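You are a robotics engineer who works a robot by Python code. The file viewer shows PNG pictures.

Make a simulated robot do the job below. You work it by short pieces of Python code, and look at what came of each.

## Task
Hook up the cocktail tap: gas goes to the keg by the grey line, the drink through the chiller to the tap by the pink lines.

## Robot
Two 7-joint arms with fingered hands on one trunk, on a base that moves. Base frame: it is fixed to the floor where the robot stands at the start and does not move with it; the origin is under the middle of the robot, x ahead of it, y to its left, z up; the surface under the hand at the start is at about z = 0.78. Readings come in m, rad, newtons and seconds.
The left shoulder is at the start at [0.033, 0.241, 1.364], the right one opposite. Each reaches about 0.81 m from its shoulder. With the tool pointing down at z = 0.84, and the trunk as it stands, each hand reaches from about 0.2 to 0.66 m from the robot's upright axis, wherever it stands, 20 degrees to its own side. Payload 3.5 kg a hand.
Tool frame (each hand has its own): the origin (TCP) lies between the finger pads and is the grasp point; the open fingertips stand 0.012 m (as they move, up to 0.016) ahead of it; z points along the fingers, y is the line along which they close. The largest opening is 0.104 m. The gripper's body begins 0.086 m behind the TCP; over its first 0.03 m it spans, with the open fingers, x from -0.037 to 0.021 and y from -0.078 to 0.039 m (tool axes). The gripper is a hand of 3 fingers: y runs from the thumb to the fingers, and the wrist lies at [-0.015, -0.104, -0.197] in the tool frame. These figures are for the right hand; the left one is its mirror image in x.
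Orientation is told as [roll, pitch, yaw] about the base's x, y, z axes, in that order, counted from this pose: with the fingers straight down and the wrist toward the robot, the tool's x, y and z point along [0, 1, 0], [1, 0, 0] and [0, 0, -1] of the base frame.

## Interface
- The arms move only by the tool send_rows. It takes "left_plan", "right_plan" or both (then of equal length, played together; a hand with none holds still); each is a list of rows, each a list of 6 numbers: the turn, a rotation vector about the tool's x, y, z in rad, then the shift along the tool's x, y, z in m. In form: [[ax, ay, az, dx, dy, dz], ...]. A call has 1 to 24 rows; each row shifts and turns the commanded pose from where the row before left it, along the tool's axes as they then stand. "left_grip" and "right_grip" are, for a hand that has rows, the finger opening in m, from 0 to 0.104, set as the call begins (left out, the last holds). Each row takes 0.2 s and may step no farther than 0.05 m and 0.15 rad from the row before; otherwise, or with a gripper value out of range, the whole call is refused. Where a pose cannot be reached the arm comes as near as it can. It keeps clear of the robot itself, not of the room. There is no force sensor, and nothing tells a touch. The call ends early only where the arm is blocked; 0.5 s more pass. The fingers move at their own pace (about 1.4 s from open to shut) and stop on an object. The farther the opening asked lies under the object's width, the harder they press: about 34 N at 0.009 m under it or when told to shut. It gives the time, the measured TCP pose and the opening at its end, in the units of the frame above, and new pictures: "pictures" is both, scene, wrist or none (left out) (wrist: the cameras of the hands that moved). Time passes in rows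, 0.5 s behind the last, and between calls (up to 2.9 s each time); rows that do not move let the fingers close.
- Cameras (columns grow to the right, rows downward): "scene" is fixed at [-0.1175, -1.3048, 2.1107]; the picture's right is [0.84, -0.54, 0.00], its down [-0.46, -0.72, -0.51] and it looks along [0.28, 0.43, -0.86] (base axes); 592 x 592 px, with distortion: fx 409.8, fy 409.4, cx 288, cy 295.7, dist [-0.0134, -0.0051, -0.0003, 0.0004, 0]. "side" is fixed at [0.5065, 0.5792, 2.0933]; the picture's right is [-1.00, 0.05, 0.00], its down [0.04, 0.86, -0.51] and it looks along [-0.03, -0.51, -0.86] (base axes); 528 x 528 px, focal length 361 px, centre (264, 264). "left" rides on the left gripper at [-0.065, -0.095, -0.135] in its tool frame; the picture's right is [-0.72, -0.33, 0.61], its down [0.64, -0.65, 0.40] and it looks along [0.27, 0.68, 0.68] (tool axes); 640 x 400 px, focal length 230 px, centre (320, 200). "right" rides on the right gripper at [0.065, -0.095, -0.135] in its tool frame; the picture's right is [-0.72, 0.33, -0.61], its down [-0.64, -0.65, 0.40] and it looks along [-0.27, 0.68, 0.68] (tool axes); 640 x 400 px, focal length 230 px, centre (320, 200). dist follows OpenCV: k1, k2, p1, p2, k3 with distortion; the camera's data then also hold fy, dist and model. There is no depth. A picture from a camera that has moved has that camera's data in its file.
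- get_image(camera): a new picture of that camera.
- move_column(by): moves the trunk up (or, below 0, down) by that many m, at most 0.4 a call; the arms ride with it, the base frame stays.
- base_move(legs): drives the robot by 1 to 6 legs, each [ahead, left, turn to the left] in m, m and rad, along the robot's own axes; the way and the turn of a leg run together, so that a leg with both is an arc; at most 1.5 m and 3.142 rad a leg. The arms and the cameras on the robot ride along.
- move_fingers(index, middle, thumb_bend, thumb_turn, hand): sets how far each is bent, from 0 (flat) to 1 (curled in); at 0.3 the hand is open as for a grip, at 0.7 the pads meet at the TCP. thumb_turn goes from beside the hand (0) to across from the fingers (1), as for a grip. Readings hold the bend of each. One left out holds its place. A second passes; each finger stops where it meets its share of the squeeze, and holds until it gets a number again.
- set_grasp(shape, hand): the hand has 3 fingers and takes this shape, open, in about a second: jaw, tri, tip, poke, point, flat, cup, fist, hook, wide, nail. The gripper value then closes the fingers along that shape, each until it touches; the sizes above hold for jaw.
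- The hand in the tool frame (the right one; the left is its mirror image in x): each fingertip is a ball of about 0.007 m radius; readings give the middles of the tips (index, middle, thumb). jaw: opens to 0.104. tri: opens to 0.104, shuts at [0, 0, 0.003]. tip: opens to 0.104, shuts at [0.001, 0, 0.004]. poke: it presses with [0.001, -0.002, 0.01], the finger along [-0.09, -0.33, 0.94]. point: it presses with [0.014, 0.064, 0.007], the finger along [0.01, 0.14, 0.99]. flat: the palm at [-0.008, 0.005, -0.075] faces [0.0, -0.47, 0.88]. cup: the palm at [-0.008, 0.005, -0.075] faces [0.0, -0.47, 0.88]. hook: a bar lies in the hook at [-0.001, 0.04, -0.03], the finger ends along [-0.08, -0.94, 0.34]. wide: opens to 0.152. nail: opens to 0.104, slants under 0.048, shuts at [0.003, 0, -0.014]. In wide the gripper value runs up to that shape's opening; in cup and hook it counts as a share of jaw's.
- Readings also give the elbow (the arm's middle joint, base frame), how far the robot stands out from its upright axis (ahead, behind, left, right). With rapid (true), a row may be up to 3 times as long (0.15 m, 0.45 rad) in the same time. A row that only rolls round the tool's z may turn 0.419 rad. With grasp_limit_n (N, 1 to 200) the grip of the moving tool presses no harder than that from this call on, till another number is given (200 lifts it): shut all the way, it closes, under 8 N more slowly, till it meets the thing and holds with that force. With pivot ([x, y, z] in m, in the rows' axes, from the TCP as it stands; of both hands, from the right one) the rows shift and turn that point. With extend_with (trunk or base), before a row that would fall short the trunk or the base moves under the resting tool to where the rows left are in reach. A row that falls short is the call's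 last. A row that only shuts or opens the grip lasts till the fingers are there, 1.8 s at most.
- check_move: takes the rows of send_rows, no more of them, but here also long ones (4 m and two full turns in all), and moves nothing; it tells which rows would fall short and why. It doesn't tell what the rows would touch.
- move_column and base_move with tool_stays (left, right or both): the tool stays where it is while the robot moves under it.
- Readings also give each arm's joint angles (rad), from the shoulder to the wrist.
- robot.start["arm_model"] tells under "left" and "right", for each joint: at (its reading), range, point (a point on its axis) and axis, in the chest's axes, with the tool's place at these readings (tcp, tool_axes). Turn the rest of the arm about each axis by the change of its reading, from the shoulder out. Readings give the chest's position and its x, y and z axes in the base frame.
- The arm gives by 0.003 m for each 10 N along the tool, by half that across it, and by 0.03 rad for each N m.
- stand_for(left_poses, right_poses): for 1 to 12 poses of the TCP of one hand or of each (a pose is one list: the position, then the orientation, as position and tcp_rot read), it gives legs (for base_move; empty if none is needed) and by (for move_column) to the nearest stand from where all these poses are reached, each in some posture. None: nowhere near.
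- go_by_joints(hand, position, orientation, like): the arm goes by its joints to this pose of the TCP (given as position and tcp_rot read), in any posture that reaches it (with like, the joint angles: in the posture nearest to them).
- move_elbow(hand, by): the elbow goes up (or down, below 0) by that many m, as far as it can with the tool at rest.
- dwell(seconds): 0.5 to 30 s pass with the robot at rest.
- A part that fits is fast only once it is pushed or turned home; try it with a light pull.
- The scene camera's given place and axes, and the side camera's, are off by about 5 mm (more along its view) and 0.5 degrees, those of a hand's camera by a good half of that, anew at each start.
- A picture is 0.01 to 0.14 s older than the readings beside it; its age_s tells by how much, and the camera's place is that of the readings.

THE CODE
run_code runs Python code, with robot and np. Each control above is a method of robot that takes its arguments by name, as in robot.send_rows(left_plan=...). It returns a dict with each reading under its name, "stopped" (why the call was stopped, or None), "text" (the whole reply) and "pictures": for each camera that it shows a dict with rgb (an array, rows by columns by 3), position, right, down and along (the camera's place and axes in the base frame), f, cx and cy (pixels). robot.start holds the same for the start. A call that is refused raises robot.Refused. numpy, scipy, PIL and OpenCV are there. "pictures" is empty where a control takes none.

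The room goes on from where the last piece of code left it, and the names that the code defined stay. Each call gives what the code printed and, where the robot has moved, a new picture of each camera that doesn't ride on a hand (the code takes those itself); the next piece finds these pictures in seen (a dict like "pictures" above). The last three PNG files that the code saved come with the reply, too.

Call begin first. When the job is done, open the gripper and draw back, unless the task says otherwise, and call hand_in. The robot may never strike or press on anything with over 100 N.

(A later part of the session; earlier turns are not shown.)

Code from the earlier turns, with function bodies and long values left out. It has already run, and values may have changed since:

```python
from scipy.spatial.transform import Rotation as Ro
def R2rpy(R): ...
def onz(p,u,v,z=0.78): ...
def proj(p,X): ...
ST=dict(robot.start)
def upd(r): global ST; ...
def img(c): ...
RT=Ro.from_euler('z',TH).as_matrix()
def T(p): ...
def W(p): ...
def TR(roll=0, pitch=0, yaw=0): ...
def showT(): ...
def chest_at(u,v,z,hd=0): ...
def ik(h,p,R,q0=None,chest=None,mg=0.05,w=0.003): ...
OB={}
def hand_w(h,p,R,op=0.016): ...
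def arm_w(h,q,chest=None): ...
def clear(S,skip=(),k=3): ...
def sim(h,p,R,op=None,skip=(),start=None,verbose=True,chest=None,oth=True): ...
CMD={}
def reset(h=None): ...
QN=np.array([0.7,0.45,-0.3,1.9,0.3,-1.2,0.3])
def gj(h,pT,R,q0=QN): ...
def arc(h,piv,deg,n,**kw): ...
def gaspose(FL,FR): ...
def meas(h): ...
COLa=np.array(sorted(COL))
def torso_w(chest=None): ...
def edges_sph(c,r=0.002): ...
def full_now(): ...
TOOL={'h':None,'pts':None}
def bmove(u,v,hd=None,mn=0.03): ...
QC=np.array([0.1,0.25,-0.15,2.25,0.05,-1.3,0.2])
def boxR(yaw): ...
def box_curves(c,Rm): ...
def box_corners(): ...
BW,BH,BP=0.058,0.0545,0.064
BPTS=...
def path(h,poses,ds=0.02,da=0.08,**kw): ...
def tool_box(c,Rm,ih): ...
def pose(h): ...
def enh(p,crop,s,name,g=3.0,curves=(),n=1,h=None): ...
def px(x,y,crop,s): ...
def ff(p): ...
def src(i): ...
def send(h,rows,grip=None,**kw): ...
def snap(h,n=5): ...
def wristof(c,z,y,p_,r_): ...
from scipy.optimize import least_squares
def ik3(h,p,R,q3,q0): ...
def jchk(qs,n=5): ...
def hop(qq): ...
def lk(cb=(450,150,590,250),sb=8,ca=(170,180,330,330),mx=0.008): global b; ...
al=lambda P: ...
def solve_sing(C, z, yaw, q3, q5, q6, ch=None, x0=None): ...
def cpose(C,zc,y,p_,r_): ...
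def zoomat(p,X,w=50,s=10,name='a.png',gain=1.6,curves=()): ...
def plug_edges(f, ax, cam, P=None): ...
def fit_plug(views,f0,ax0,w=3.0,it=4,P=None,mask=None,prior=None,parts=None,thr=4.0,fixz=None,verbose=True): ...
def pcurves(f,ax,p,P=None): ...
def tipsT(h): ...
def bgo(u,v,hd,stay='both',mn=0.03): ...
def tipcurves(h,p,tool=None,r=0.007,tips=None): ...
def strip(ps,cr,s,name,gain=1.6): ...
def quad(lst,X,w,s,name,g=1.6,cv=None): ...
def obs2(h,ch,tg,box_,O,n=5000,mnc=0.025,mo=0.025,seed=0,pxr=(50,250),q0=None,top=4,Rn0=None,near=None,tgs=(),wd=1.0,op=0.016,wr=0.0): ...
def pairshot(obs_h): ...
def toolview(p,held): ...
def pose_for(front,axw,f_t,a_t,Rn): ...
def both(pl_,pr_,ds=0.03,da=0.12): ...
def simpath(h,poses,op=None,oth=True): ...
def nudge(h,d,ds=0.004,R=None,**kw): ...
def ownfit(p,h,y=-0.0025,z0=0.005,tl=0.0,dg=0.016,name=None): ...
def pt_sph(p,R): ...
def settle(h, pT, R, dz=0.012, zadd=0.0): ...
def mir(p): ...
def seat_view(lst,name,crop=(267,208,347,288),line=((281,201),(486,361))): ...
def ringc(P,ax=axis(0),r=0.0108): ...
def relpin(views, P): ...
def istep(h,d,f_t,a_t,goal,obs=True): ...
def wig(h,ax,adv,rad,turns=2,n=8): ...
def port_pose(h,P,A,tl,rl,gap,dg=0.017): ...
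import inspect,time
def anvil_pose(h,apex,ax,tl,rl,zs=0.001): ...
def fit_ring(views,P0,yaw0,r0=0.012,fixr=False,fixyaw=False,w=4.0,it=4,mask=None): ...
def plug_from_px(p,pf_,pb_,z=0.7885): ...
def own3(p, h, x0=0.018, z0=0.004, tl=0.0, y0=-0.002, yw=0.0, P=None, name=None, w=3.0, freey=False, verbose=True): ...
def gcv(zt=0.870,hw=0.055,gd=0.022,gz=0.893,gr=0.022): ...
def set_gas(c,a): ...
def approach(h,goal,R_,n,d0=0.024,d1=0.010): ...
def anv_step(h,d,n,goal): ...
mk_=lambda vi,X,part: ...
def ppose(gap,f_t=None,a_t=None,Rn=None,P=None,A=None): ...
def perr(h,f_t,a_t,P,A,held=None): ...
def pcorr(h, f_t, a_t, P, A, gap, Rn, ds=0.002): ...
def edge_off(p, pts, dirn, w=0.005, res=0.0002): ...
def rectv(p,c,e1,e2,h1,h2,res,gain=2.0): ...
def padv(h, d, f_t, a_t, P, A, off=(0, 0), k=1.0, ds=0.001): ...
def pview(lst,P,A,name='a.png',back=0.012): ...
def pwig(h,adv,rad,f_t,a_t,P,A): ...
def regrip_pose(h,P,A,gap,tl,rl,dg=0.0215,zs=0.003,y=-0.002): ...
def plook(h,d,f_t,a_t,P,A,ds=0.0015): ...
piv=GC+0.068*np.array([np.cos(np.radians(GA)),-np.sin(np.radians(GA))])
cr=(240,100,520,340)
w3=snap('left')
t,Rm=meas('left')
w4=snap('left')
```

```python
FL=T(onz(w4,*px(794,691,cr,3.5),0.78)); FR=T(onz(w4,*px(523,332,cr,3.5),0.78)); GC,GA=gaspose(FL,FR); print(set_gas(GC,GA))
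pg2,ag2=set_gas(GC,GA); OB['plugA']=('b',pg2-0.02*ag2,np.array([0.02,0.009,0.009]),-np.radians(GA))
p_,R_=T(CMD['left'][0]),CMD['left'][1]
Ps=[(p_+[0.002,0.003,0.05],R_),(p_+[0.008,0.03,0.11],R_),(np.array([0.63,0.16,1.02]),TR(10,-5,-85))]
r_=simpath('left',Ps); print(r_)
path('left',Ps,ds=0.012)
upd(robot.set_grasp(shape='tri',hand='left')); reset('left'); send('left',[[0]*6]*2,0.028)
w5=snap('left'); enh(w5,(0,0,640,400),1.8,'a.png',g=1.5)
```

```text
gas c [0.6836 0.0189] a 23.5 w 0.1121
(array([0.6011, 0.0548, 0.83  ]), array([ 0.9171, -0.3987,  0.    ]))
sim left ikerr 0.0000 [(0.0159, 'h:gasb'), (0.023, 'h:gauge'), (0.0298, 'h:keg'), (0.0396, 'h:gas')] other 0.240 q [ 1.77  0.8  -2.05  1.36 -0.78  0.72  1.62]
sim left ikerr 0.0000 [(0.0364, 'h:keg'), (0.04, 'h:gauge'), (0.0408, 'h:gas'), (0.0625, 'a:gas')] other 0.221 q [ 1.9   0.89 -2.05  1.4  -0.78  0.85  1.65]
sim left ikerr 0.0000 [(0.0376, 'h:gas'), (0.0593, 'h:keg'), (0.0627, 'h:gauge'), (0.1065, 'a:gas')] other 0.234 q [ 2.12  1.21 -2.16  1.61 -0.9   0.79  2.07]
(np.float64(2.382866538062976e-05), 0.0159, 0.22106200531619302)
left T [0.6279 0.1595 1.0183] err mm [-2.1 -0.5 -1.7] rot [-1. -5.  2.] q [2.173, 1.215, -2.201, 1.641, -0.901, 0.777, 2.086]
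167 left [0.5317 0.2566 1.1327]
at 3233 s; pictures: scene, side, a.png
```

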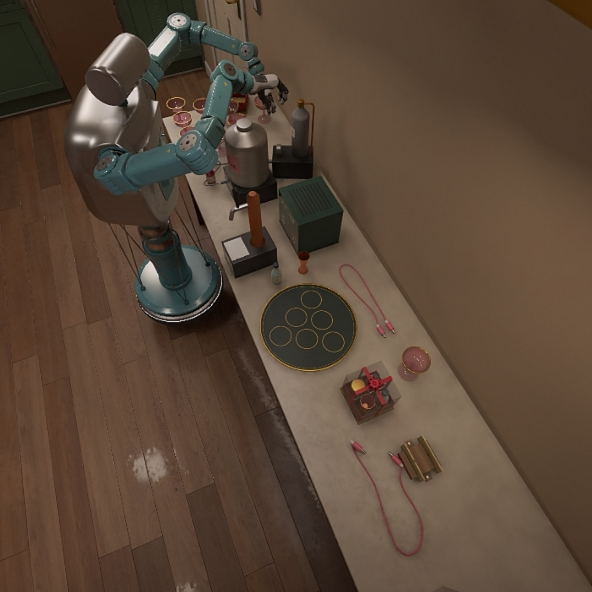

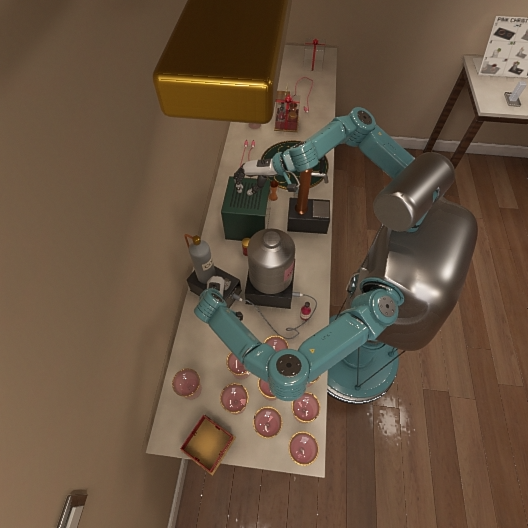

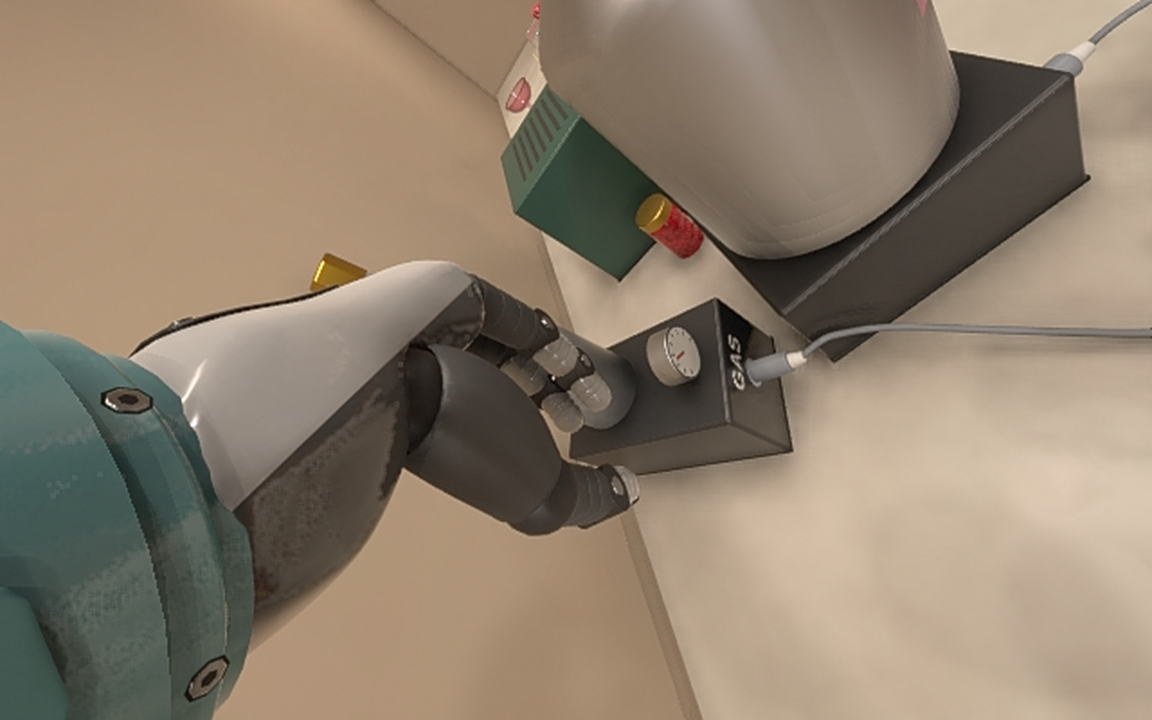

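```python
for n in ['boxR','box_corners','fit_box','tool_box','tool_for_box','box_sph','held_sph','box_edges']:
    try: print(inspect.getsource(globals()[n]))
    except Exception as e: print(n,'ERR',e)
print(BW,BH,BP,OB['rbox'],OB['glassP'],OB['g0'],COLa.round(3).tolist())
import linecache
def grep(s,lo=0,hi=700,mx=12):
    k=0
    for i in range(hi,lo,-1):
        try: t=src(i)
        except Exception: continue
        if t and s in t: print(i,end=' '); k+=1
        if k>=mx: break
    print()
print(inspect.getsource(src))
```

```text
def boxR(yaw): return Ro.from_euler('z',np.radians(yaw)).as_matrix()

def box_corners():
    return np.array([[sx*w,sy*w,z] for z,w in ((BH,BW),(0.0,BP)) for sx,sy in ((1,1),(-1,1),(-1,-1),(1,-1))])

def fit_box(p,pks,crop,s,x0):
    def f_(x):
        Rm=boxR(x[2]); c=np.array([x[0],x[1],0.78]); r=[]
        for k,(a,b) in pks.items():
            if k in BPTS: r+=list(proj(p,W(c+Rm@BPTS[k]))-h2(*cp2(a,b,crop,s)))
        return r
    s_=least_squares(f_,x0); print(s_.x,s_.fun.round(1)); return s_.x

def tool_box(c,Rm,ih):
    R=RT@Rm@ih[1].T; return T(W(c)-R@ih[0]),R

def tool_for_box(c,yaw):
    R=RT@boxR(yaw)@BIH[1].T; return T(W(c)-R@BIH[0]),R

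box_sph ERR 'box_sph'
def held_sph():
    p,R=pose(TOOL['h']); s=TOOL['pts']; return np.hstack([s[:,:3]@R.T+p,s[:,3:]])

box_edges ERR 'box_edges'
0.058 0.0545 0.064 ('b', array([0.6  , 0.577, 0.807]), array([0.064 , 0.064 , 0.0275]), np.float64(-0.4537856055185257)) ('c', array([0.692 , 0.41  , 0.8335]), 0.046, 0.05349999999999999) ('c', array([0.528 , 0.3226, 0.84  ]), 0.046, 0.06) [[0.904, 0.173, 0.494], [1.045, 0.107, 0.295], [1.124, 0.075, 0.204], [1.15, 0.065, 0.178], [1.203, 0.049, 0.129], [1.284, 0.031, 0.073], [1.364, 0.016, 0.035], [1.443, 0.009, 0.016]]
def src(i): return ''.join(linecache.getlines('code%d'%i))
at 3233 s; pictures: none, as the robot has not moved
```

```python
grep('0.138'); grep('0.577'); grep('BIH=')
print(BPTS)
```

```text
672 386 383 381 149 148 147 98 37 34 27 
672 319 273 271 
672 150 
{'rA': [0.058, 0.058, 0.0545], 'rF': [0.058, -0.058, 0.0545], 'rB': [-0.058, -0.058, 0.0545], 'rN': [-0.058, 0.058, 0.0545], 'pA': [0.064, 0.064, 0.006], 'pN': [-0.064, 0.064, 0.006], 'wA': [0.058, 0.058, 0.006], 'wN': [-0.058, 0.058, 0.006], 'fF': [0.055, -0.055, 0.006], 'pA0': [0.064, 0.064, 0], 'pN0': [-0.064, 0.064, 0], 'pB': [-0.064, -0.064, 0.006], 'pB0': [-0.064, -0.064, 0], 'pF0': [0.064, -0.064, 0], 'pF': [0.064, -0.064, 0.006]}
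at 3233 s; pictures: none, as the robot has not moved
```

```python
print(QC,QN)
Pr=[(np.array([0.42,-0.16,1.27]),TR(0,-35,-10))]
print(simpath('right',Pr)); path('right',Pr,ds=0.03)
BC=np.array([0.60,0.577,0.78]); BY=-26
for b in [(-0.05,0.33,-10,1.217),(-0.05,0.36,-20,1.217)]:
    ch_=chest_at(b[0],b[1],b[3],b[2]); q,e=ik('left',W(BC+[0,0,0.038]),TR(0,0,BY),None,ch_,mg=0.1); print(b,q.round(2),e,clear(arm_w('left',q,ch_),skip=('rbox',)),clear(np.vstack([torso_w(ch_),[[*W([b[0],b[1],0.1]),0.243]]]))[0])
Ps=[(np.array([0.55,0.22,1.03]),TR(0,-10,-40))]
print(simpath('left',Ps))
```

```text
[ 0.1   0.25 -0.15  2.25  0.05 -1.3   0.2 ] [ 0.7   0.45 -0.3   1.9   0.3  -1.2   0.3 ]
sim right ikerr 0.0000 [(0.0828, 'a:spout'), (0.1208, 'h:kegn'), (0.1527, 'h:keg'), (0.1789, 'a:tower')] other 0.249 q [ 2.22  0.5  -1.41  2.27  0.93 -1.6   1.58]
(np.float64(2.0265750517416606e-05), 0.0828, 0.24926717583753033)
right T [ 0.4192 -0.1562  1.272 ] err mm [-0.8  3.8  2. ] rot [ 1. -8.  0.] q [2.234, 0.489, -1.4, 2.265, 0.941, -1.611, 1.583]
(-0.05, 0.33, -10, 1.217) [ 1.73  0.75 -2.47  1.21 -0.91  0.15  2.9 ] 0.006367197771388897 [(0.1078, 'g6'), (0.1147, 'g4'), (0.145, 'table')] (0.1236, 'table')
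(-0.05, 0.36, -20, 1.217) [ 1.75  1.01 -2.47  1.34 -0.97  0.12  2.9 ] 0.02344157062305933 [(0.121, 'g6'), (0.1256, 'g4'), (0.1408, 'table')] (0.112, 'legFL')
sim left ikerr 0.0006 [(0.1058, 'h:gas'), (0.1215, 'h:keg'), (0.1225, 'h:g0'), (0.1254, 'h:gauge')] other 0.246 q [ 0.04  2.32 -0.45  2.24 -0.98 -0.06  3.  ]
(np.float64(0.000564829448327066), 0.1058, 0.24607987868646178)
at 3235 s; pictures: scene, side
```

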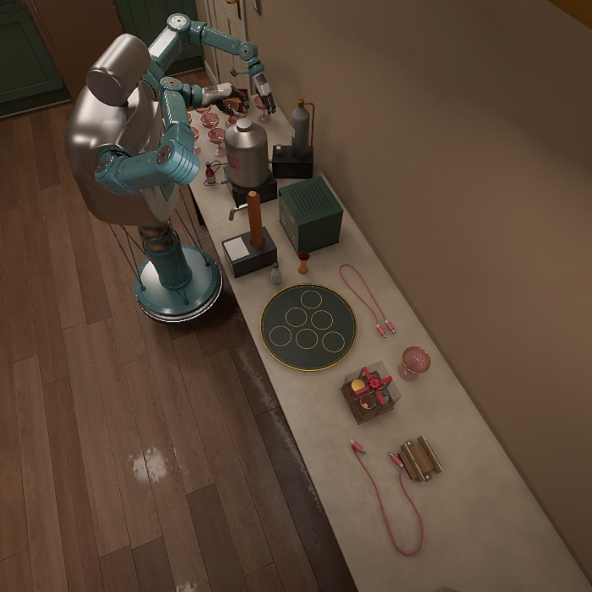

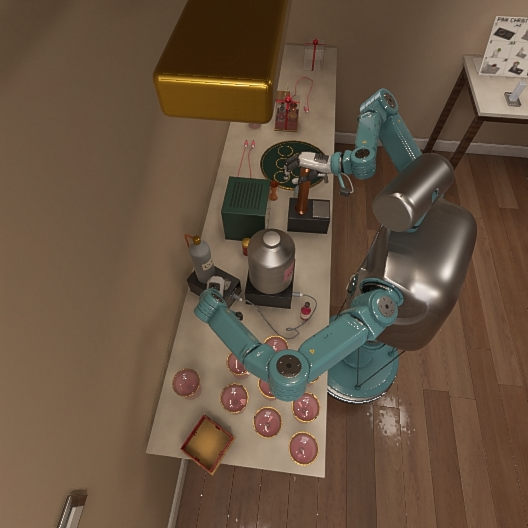

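```python
Ps=[(np.array([0.58,0.24,1.10]),TR(5,-10,-75))]
print(simpath('left',Ps)); path('left',Ps,ds=0.03)
bmove(-0.05,0.33,None); bmove(-0.05,0.33,-10)
gj('left',np.array([0.55,0.55,1.05]),TR(0,-10,-26),[0.8,0.6,-0.5,1.6,0.4,-1.0,0.2]); showT()
upd(robot.set_grasp(shape='wide',hand='left')); reset('left'); send('left',[[0]*6]*2,0.138)
Ps=[(np.array([0.585,0.60,0.93]),TR(0,0,-26))]
print(simpath('left',Ps)); path('left',Ps,ds=0.02)
b1=snap('left'); enh(b1,(0,0,640,400),1.8,'a.png',g=1.5,curves=box_curves(BC,boxR(BY)))
```

```text
sim left ikerr 0.0000 [(0.1114, 'h:gas'), (0.1272, 'h:keg'), (0.1442, 'h:gauge'), (0.1643, 'h:g0')] other 0.246 q [ 2.44  1.56 -2.09  1.77 -1.03  1.11  2.34]
(np.float64(1.3002766371200463e-05), 0.1114, 0.24607987868646183)
left T [0.5811 0.2394 1.1012] err mm [ 1.1 -0.6  1.2] rot [-2. -3.  1.] q [2.374, 1.56, -2.044, 1.773, -1.026, 1.1, 2.337]
bchk [(0.064, 'table'), (0.0953, 'bottle'), (0.0986, 'apron')]
base [-0.0494  0.3343] -21.6
bchk [(0.1155, 'table'), (0.1239, 'g5'), (0.1263, 'legFL')]
bchk [(0.125, 'table'), (0.1283, 'legFL'), (0.1327, 'g5')]
base [-0.0492  0.3289] -9.5
gj left [ 0.81  0.87 -0.28  1.89  0.97 -1.39  0.2 ] 0.0000
joint path (0.1514, 'wall')
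None
left T [0.5497 0.5502 1.0501] rpy [ -0.1 -10.  -25.7] open 0.0265 q [0.806, 0.871, -0.284, 1.888, 0.967, -1.381, 0.206] elb [0.237  0.754  1.0774]
right T [0.3872 0.2281 1.2705] rpy [  0.1 -35.2   2.1] open 0.0159 q [2.213, 0.489, -1.41, 2.274, 0.922, -1.613, 1.588] elb [ 0.1889 -0.0743  1.3568]
base (array([-0.0492,  0.3289]), -0.165) chest [-0.0086  0.3229  1.2143] t 3245.3
sim left ikerr 0.0000 [(0.0845, 'h:rbox'), (0.1094, 'h:glassP'), (0.1105, 'h:g6'), (0.1269, 'h:g4')] other 0.247 q [ 0.78  0.81 -0.38  1.49  0.97 -1.24 -0.08]
(np.float64(1.2253841839703776e-05), 0.0845, 0.24719800024577324)
left T [0.5838 0.5997 0.9289] err mm [-1.2 -0.3 -1.1] rot [ 2.  1. -1.] q [0.771, 0.81, -0.38, 1.494, 0.969, -1.237, -0.075]
168 left [0.4703 0.585  1.065 ]
at 3250 s; pictures: scene, side, a.png
```

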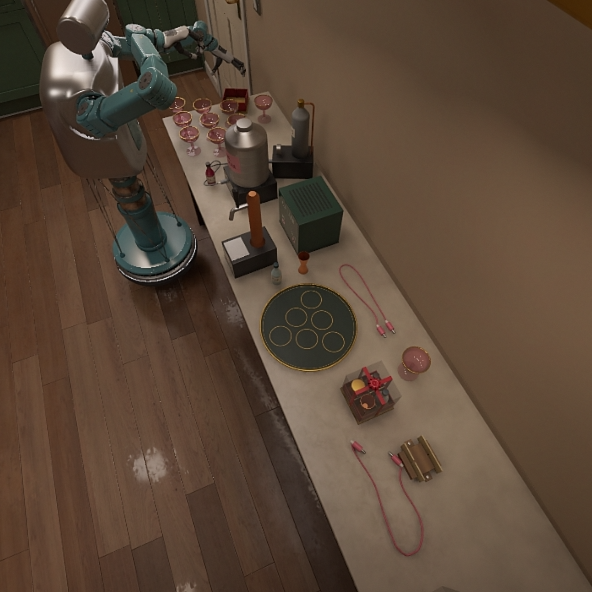

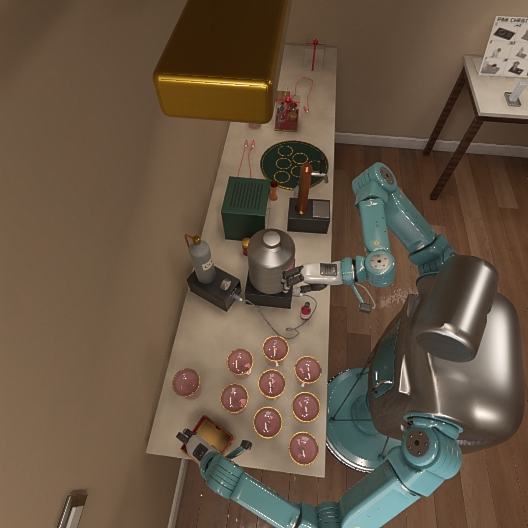

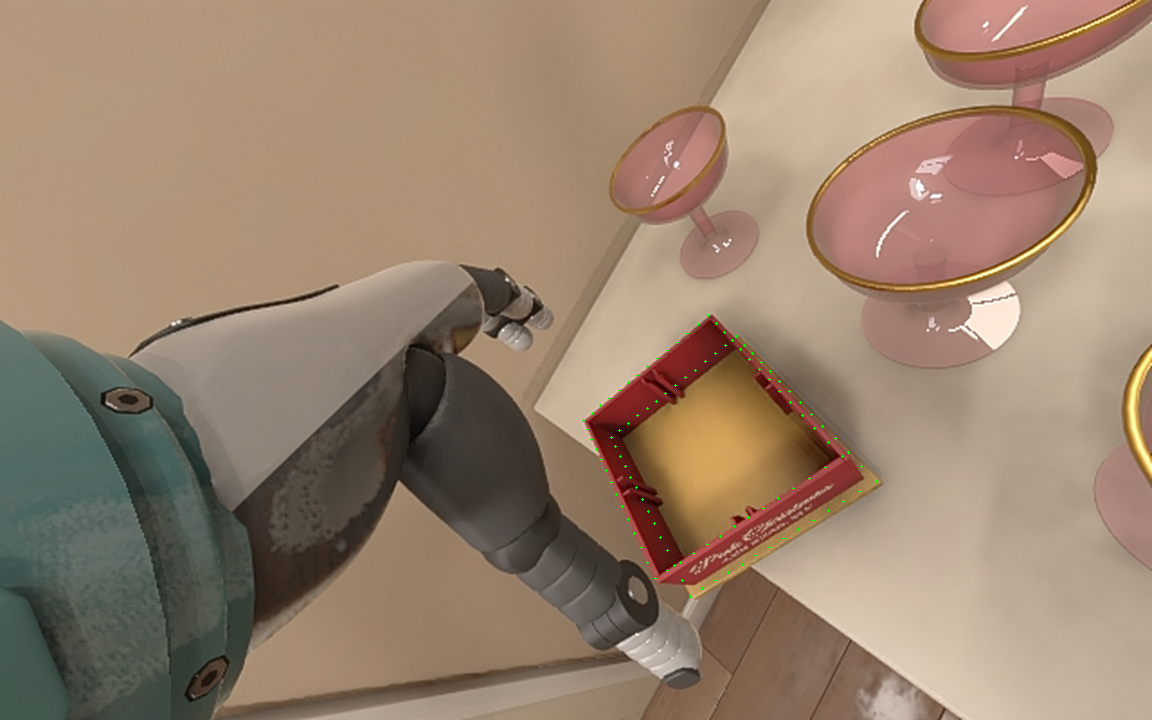

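```python
BH_=np.array([0.562,0.188,0.78])
for ln in (-8,0,8):
    Rk=TR(0,0,6)@Ro.from_euler('y',np.radians(ln)).as_matrix(); print(ln,T(Rk[:,2]).round(2),clear(hand_w('left',W(BH_+[0,0,0.038]),Rk,0.15),k=4))
Rk=TR(0,0,BY); pw=BC+[0,0,0.038]+boxR(BY)@[0,-0.001,0]
print(sim('left',W(pw),Rk,op=0.138,skip=('rbox',)))
settle('left',pw,Rk,dz=0.03)
r=send('left',[[0]*6]*6,0.09,grasp_limit_n=12); print(r['left_opening'],r['left_fingertips'],T(pose('left')[0]))
ba=snap('left',2)
nudge('left',[0,0,0.015],ds=0.005); send('left',[[0]*6]*2,0.09,grasp_limit_n=16)
bb=snap('left',2); strip([ba,bb],(200,100,560,400),2.4,'a.png'); print(ST['left_opening'],ST['left_fingertips'])
```

```text
-8 [ 0.01 -0.14 -0.99] [(0.0255, 'table'), (0.0418, 'g0'), (0.0421, 'g1'), (0.048, 'keg')]
0 [ 0.  0. -1.] [(0.0266, 'table'), (0.0281, 'keg'), (0.0496, 'apron'), (0.0523, 'g1')]
8 [-0.01  0.14 -0.99] [(0.0095, 'keg'), (0.0262, 'table'), (0.0425, 'kegn'), (0.0492, 'apron')]
sim left ikerr 0.0000 [(0.0266, 'h:table'), (0.0458, 'h:g6'), (0.0499, 'h:apron'), (0.0843, 'h:glassP')] other 0.247 q [ 0.72  0.65 -0.46  1.23  0.88 -0.99 -0.19]
(np.float64(1.232676206177572e-05), 0.0266, 0.2471612996168641, array([ 0.7198,  0.6472, -0.4553,  1.2305,  0.881 , -0.985 , -0.1851]))
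left T [0.5998 0.576  0.8465] err mm [ 0.3 -0.1 -1.5] rot [ 1.  3. -0.] q [0.74, 0.675, -0.445, 1.302, 0.881, -1.056, -0.141]
 e [-0.  -0.3 -1.3] [ 1.  1. -0.]
left T [0.5998 0.5752 0.8185] err mm [ 0.2 -1.2 -0.8] rot [ 5.  2. -0.] q [0.721, 0.646, -0.454, 1.227, 0.88, -0.986, -0.188]
 at [ 0.2 -0.4  0.1] z 0.8180901370556657
0.1161 [[-0.006, 0.0654, 0.0002], [0.0112, 0.0602, 0.0013], [-0.0001, -0.0669, -0.003]] [0.6008 0.5753 0.8205]
169 left [0.4862 0.561  0.9566]
left T [0.5999 0.5763 0.8335] err mm [ 0.3 -0.1 -0.8] rot [ 6. -1. -0.] q [0.726, 0.665, -0.447, 1.271, 0.88, -1.023, -0.164]
170 left [0.4864 0.5595 0.9695]
0.1126 [[-0.0056, 0.0649, -0.0004], [0.0099, 0.0593, 0.0025], [-0.0001, -0.0675, -0.0017]]
at 3259 s; pictures: scene, side, a.png
```

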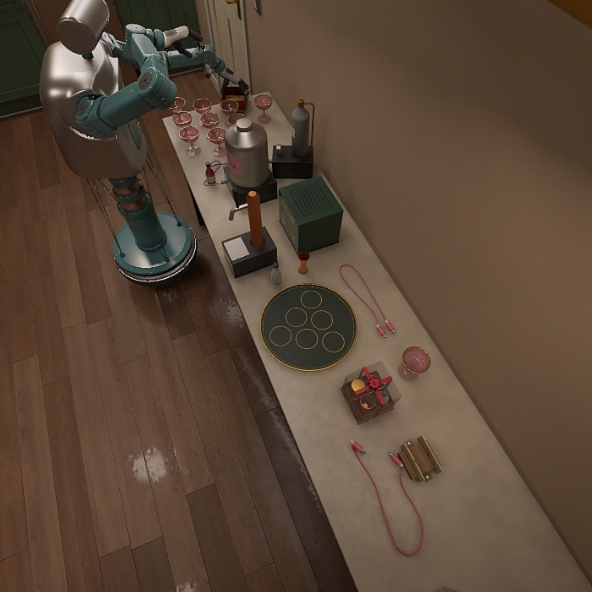

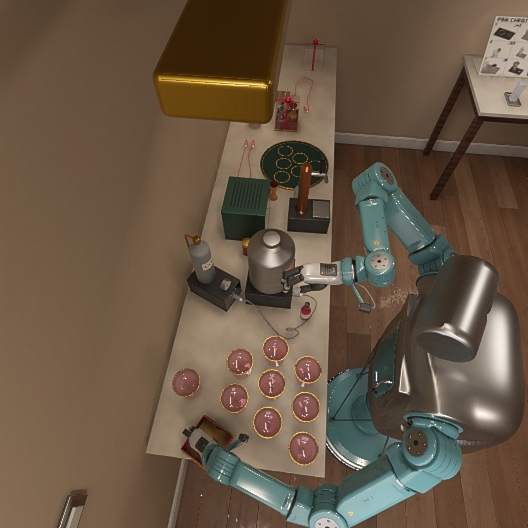

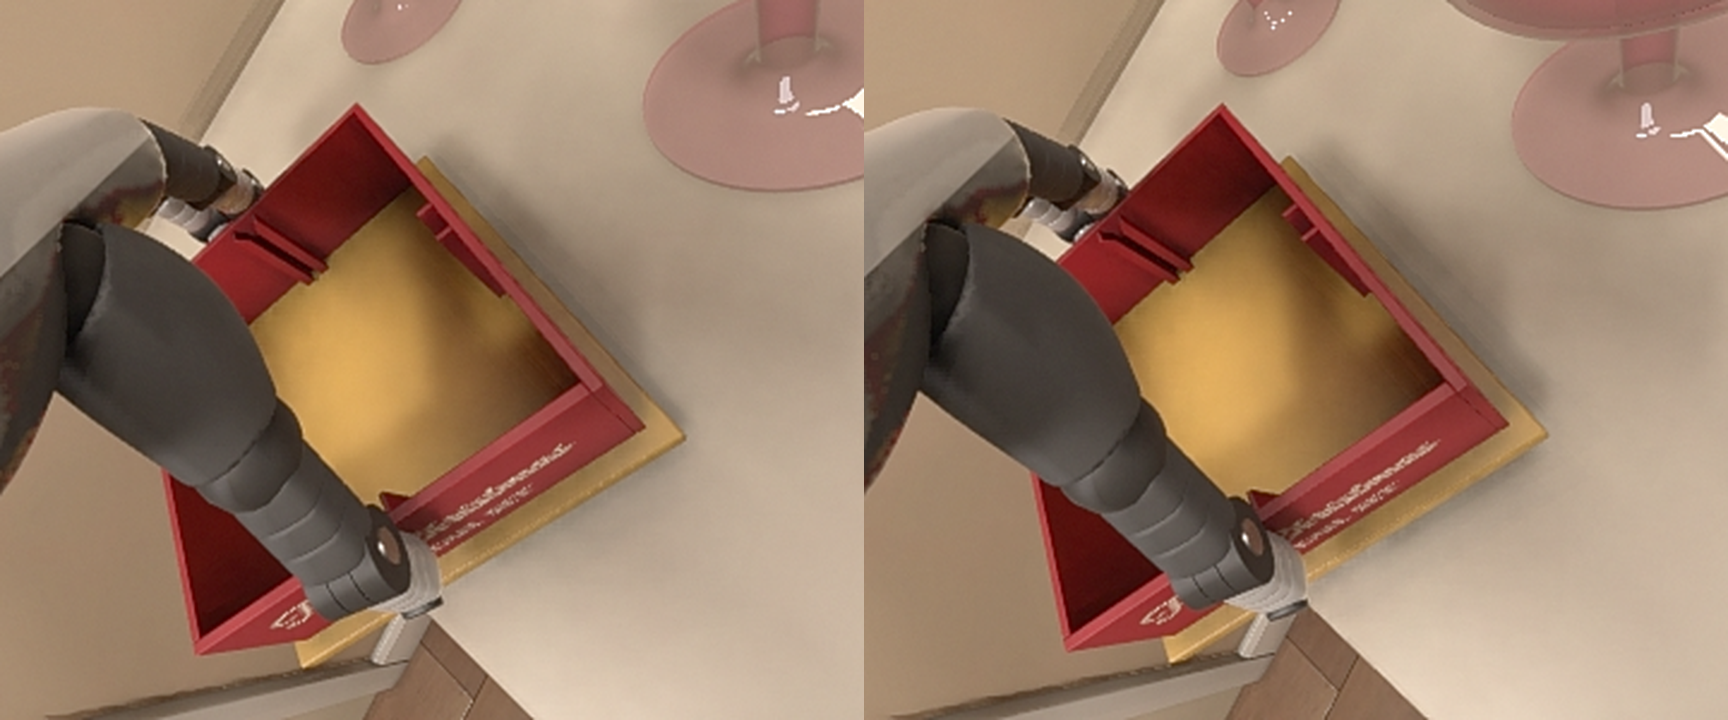

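```python
t,R_=ba['tc']; BIH=(R_.T@(W(BC)-t),R_.T@RT@boxR(BY))
TOOL.update(h='left',pts=edges_sph(box_corners()@BIH[1].T+BIH[0],0.003)); del OB['rbox']
Ps=[(pw+[0,0,0.16],Rk),(np.array([0.555,0.50,0.98]),TR(0,0,0))]
r_=simpath('left',Ps); print(r_); path('left',Ps,ds=0.015,da=0.06)
bmove(-0.045,0.035,None)
print(clear(full_now(),k=5)); showT()
bc=snap('left',3); enh(bc,(0,0,640,400),1.8,'a.png',g=1.5,curves=box_curves(BH_,boxR(6)))
zoomat(img('side'),(0.5,0.12,0.79),70,7,'b.png',gain=1.3)
```

```text
sim left ikerr 0.0000 [(0.078, 'h:table'), (0.0814, 'h:glassP'), (0.0914, 'h:g6'), (0.1084, 'h:g4')] other 0.247 q [ 0.93  0.75 -0.41  1.47  0.94 -1.36 -0.03]
sim left ikerr 0.0000 [(0.0732, 'h:g6'), (0.0734, 'h:g4'), (0.1032, 'h:glassP'), (0.1145, 'a:g7')] other 0.225 q [ 0.87  0.6  -0.5   1.82  0.49 -1.66  0.68]
(np.float64(2.6800089180624295e-05), 0.0732, 0.2247494266264686)
left T [0.5557 0.5003 0.9806] err mm [0.7 0.3 0.6] rot [ 1. -4.  4.] q [0.878, 0.611, -0.511, 1.82, 0.496, -1.655, 0.691]
bchk [(0.0375, 'g0'), (0.0375, 'g4'), (0.0458, 'g6')]
base [-0.0484  0.0357] -10.4
[(0.0373, 'g0'), (0.0482, 'g1'), (0.0666, 'keg'), (0.0718, 'gasb'), (0.0777, 'gauge')]
left T [0.5585 0.2068 0.9799] rpy [ 0.1 -0.1 -0.6] open 0.112 q [0.878, 0.611, -0.511, 1.819, 0.497, -1.655, 0.688] elb [0.2736 0.3923 1.0432]
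right T [ 0.3866 -0.0647  1.27  ] rpy [  0.1 -35.4   1.5] open 0.0159 q [2.213, 0.489, -1.41, 2.274, 0.922, -1.613, 1.588] elb [ 0.1853 -0.3653  1.3557]
base (array([-0.0484,  0.0357]), -0.18199999999999997) chest [-0.007   0.0325  1.2152] t 3265.4
171 left [0.4625 0.141  1.1181]
b.png (184, 246, 324, 386) 7
at 3266 s; pictures: scene, side, a.png, b.png
```

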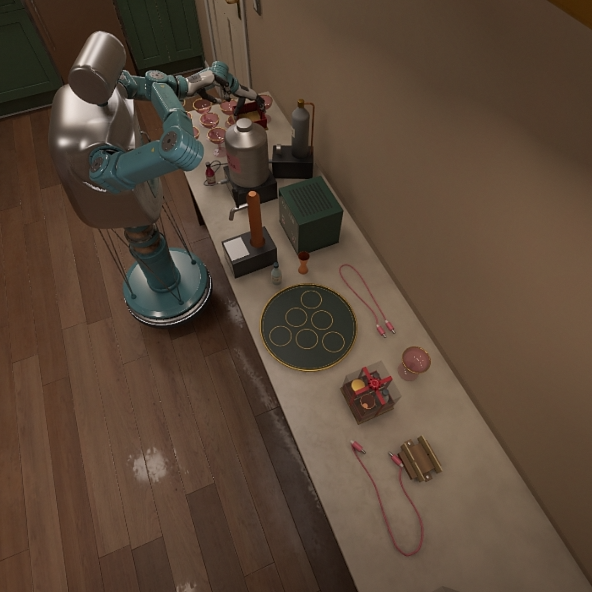

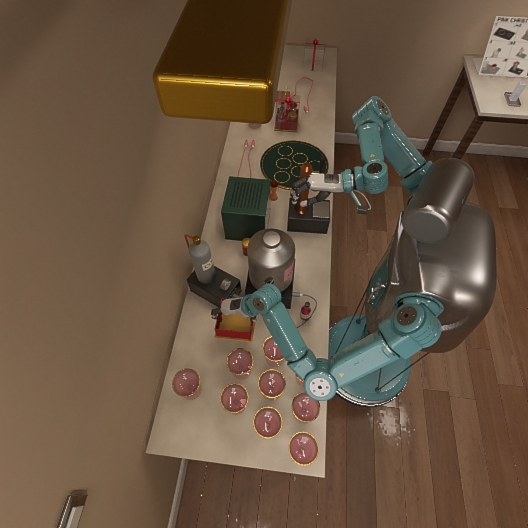

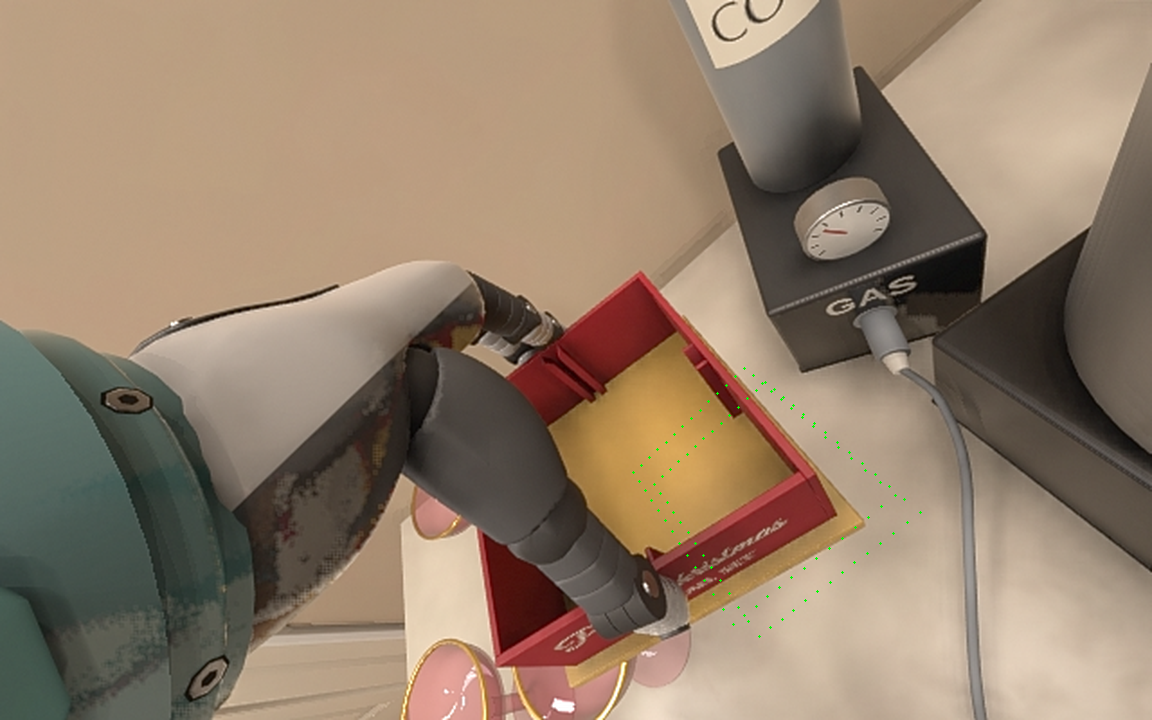

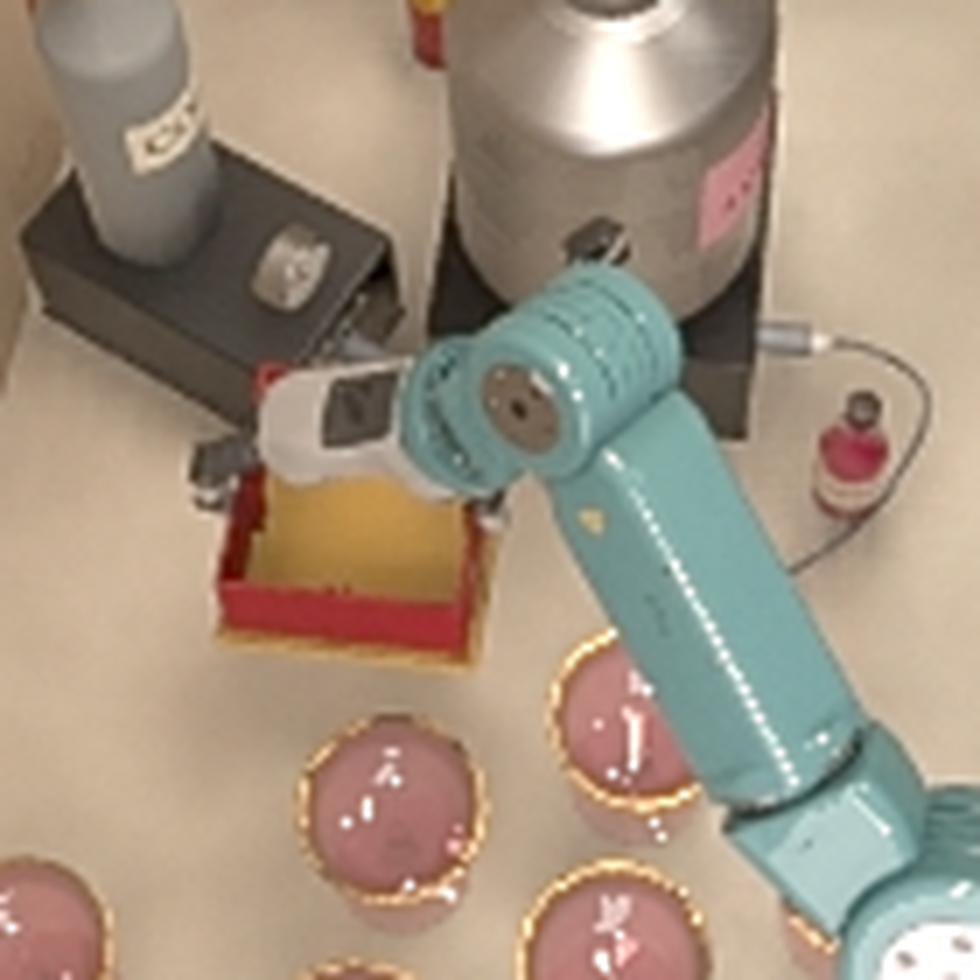

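```python
def fitbox6(p,pks,crop,s,ih):
    t,R_=p['tc']
    def f_(x):
        o=ih[0]+x[:3]; Rm=Ro.from_rotvec(x[3:]).as_matrix()@ih[1]
        return np.concatenate([np.array(proj(p,t+R_@(o+Rm@np.array(BPTS[k]))))-np.array(px(a,b,crop,s)) for k,(a,b) in pks.items()])
    s_=least_squares(f_,np.zeros(6)); print(s_.x[:3].round(4),np.degrees(s_.x[3:]).round(1),s_.fun.round(1)); return ih[0]+s_.x[:3],Ro.from_rotvec(s_.x[3:]).as_matrix()@ih[1]
BPTS['wB']=[-0.058,-0.058,0.006]
BIH2=fitbox6(bc,dict(rF=(641,272),rB=(803,475),rN=(499,665),pB=(863,521),pN=(570,685),wB=(836,513)),(0,0,640,400),1.8,BIH)
BIH1=fitbox6(bb,dict(rF=(1222-864,103),rB=(1468-864,383),rN=(1064-864,652),pB=(1549-864,435),pN=(1168-864,663),wB=(1509-864,424)),(200,100,560,400),2.4,BIH)
for ih in (BIH1,BIH2):
    p_,R_=tool_box(BH_,boxR(7),ih); print(p_,np.degrees(R2rpy(RT.T@R_)).round(1),clear(hand_w('left',W(p_),R_,0.15),k=3))
```

```text
[ 0.0026 -0.0023  0.0035] [2.8 4.4 0.5] [-2.2 -0.4  1.3 -0.7 -0.5 -1.7  0.1  0.9  1.8  0.5 -1.1  1.6]
[-0.003  -0.0011 -0.0007] [-0.5  0.8 -0.2] [-0.5 -0.8  0.2 -0.1  0.4 -0.9 -0.2 -0.2  0.4  1.  -0.4  1.1]
[0.5637 0.1912 0.8193] [-0.7  0.2  6.7] [(0.0279, 'table'), (0.032, 'keg'), (0.0509, 'apron')]
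[0.5628 0.1884 0.8237] [-4.4 -3.1  7.6] [(0.0278, 'table'), (0.0356, 'keg'), (0.0465, 'g1')]
at 3266 s; pictures: none, as the robot has not moved
```

```python
BIH=BIH2; TOOL['pts']=edges_sph(box_corners()@BIH[1].T+BIH[0],0.003)
BH_=np.array([0.562,0.184,0.78]); p_,R_=tool_box(BH_,boxR(7),BIH)
for dz in (0.12,0.08,0.04,0.01):
    S=np.hstack([TOOL['pts'][:,:3]@R_.T+W(p_+[0,0,dz]),TOOL['pts'][:,3:]]); print(dz,clear(S,k=3))
r_=simpath('left',[(p_+[0,0,0.14],R_),(p_,R_)]); print(r_)
path('left',[(p_+[0,0,0.14],R_),(p_+[0,0,0.05],R_)],ds=0.012)
settle('left',p_+[0,0,0.008],R_,dz=0.015)
bd=snap('left',3); enh(bd,(200,100,640,400),2.4,'a.png',g=1.5,curves=box_curves(BH_+[0,0,0.008],boxR(7)))
```

```text
0.12 [(0.0292, 'g1'), (0.0302, 'g0'), (0.0325, 'gasb')]
0.08 [(0.0223, 'gasb'), (0.0292, 'g1'), (0.0302, 'g0')]
0.04 [(0.0223, 'gasb'), (0.0292, 'g1'), (0.0302, 'g0')]
0.01 [(0.007, 'table'), (0.0223, 'gasb'), (0.0292, 'g1')]
sim left ikerr 0.0000 [(0.0361, 'h:keg'), (0.0646, 'h:kegn'), (0.0671, 'a:g2'), (0.0689, 'a:g5')] other 0.219 q [ 0.82  0.55 -0.53  1.83  0.36 -1.62  0.86]
sim left ikerr 0.0000 [(0.0289, 'h:table'), (0.0312, 'a:g2'), (0.0316, 'h:keg'), (0.0393, 'a:g1')] other 0.242 q [ 0.61  0.51 -0.6   1.61  0.19 -1.24  0.92]
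(np.float64(7.298068924985604e-06), 0.0289, 0.2193542113693128)
left T [0.5623 0.1814 0.8741] err mm [-0.5 -3.1  0.4] rot [ 3. -2.  1.] q [0.668, 0.525, -0.567, 1.721, 0.239, -1.391, 0.897]
left T [0.5625 0.1828 0.8476] err mm [-0.3 -1.6  0.9] rot [ 3. -2.  1.] q [0.63, 0.515, -0.578, 1.669, 0.208, -1.314, 0.904]
 e [-0.6 -1.4  0.4] [ 2. -1.  1.]
left T [0.5646 0.1861 0.8338] err mm [1.2 0.3 2.5] rot [ 7. -3.  2.] q [0.616, 0.51, -0.581, 1.635, 0.194, -1.271, 0.906]
 at [1.1 1.3 1.3] z 0.8330634463613104
172 left [0.4682 0.1188 0.9681]
at 3272 s; pictures: scene, side, a.png
```

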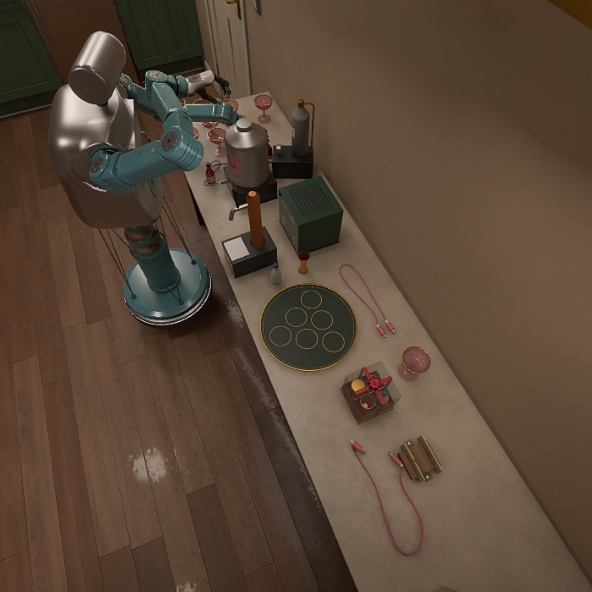

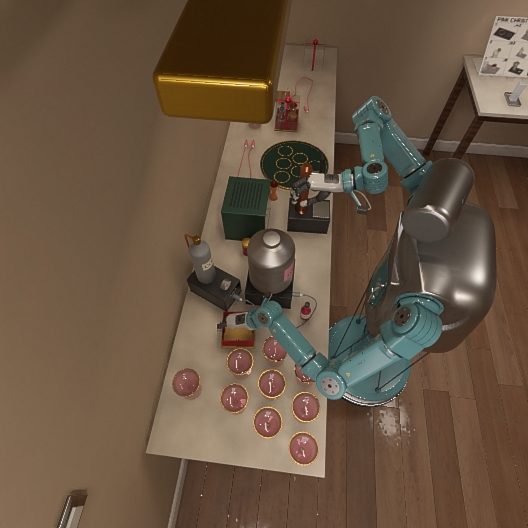

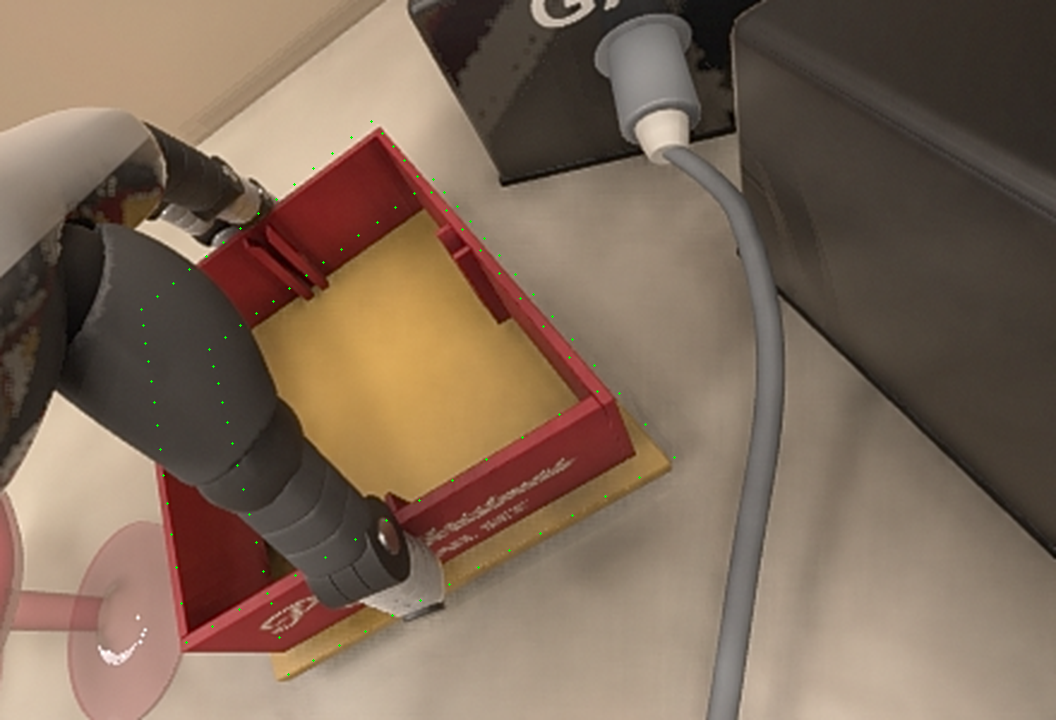

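```python
nudge('left',[0,0,-0.008],ds=0.002)
send('left',[[0]*6]*5,0.14); TOOL['pts']=None; print(ST['left_opening'])
be=snap('left',3)
p2=T(CMD['left'][0]); Ps=[(p2+[0,0.002,0.06],CMD['left'][1]),(p2+[-0.01,0.03,0.2],TR(0,-5,-10))]
print(simpath('left',Ps)); path('left',Ps,ds=0.012)
upd(robot.set_grasp(shape='tri',hand='left')); reset('left'); send('left',[[0]*6]*2,0.028)
bf=snap('left',3); enh(bf,(260,130,560,400),3,'a.png',g=1.5,curves=box_curves(BH_,boxR(7)))
OB['rbox']=('b',np.array([*BH_[:2],0.807]),np.array([0.064,0.064,0.0275]),np.radians(7))
```

```text
left T [0.5626 0.1866 0.8253] err mm [-0.8  0.7  2. ] rot [2. 0. 1.] q [0.606, 0.506, -0.581, 1.62, 0.19, -1.25, 0.908]
0.1408
173 left [0.4695 0.1199 0.9613]
sim left ikerr 0.0000 [(0.0341, 'h:keg'), (0.0386, 'a:g2'), (0.0439, 'a:g5'), (0.0556, 'h:g1')] other 0.245 q [ 0.67  0.54 -0.55  1.73  0.26 -1.41  0.88]
sim left ikerr 0.0000 [(0.0468, 'h:g1'), (0.0477, 'h:keg'), (0.0556, 'a:g5'), (0.0591, 'a:g2')] other 0.227 q [ 0.88  0.7  -0.44  1.91  0.64 -1.59  0.56]
(np.float64(8.31546447351063e-06), 0.0341, 0.2266018900421515)
left T [0.5536 0.2158 1.0242] err mm [ 0.2 -0.   0.9] rot [ 2. -1.  1.] q [0.897, 0.714, -0.459, 1.911, 0.646, -1.59, 0.565]
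174 left [0.4387 0.1708 1.1541]
at 3284 s; pictures: scene, side, a.png
```

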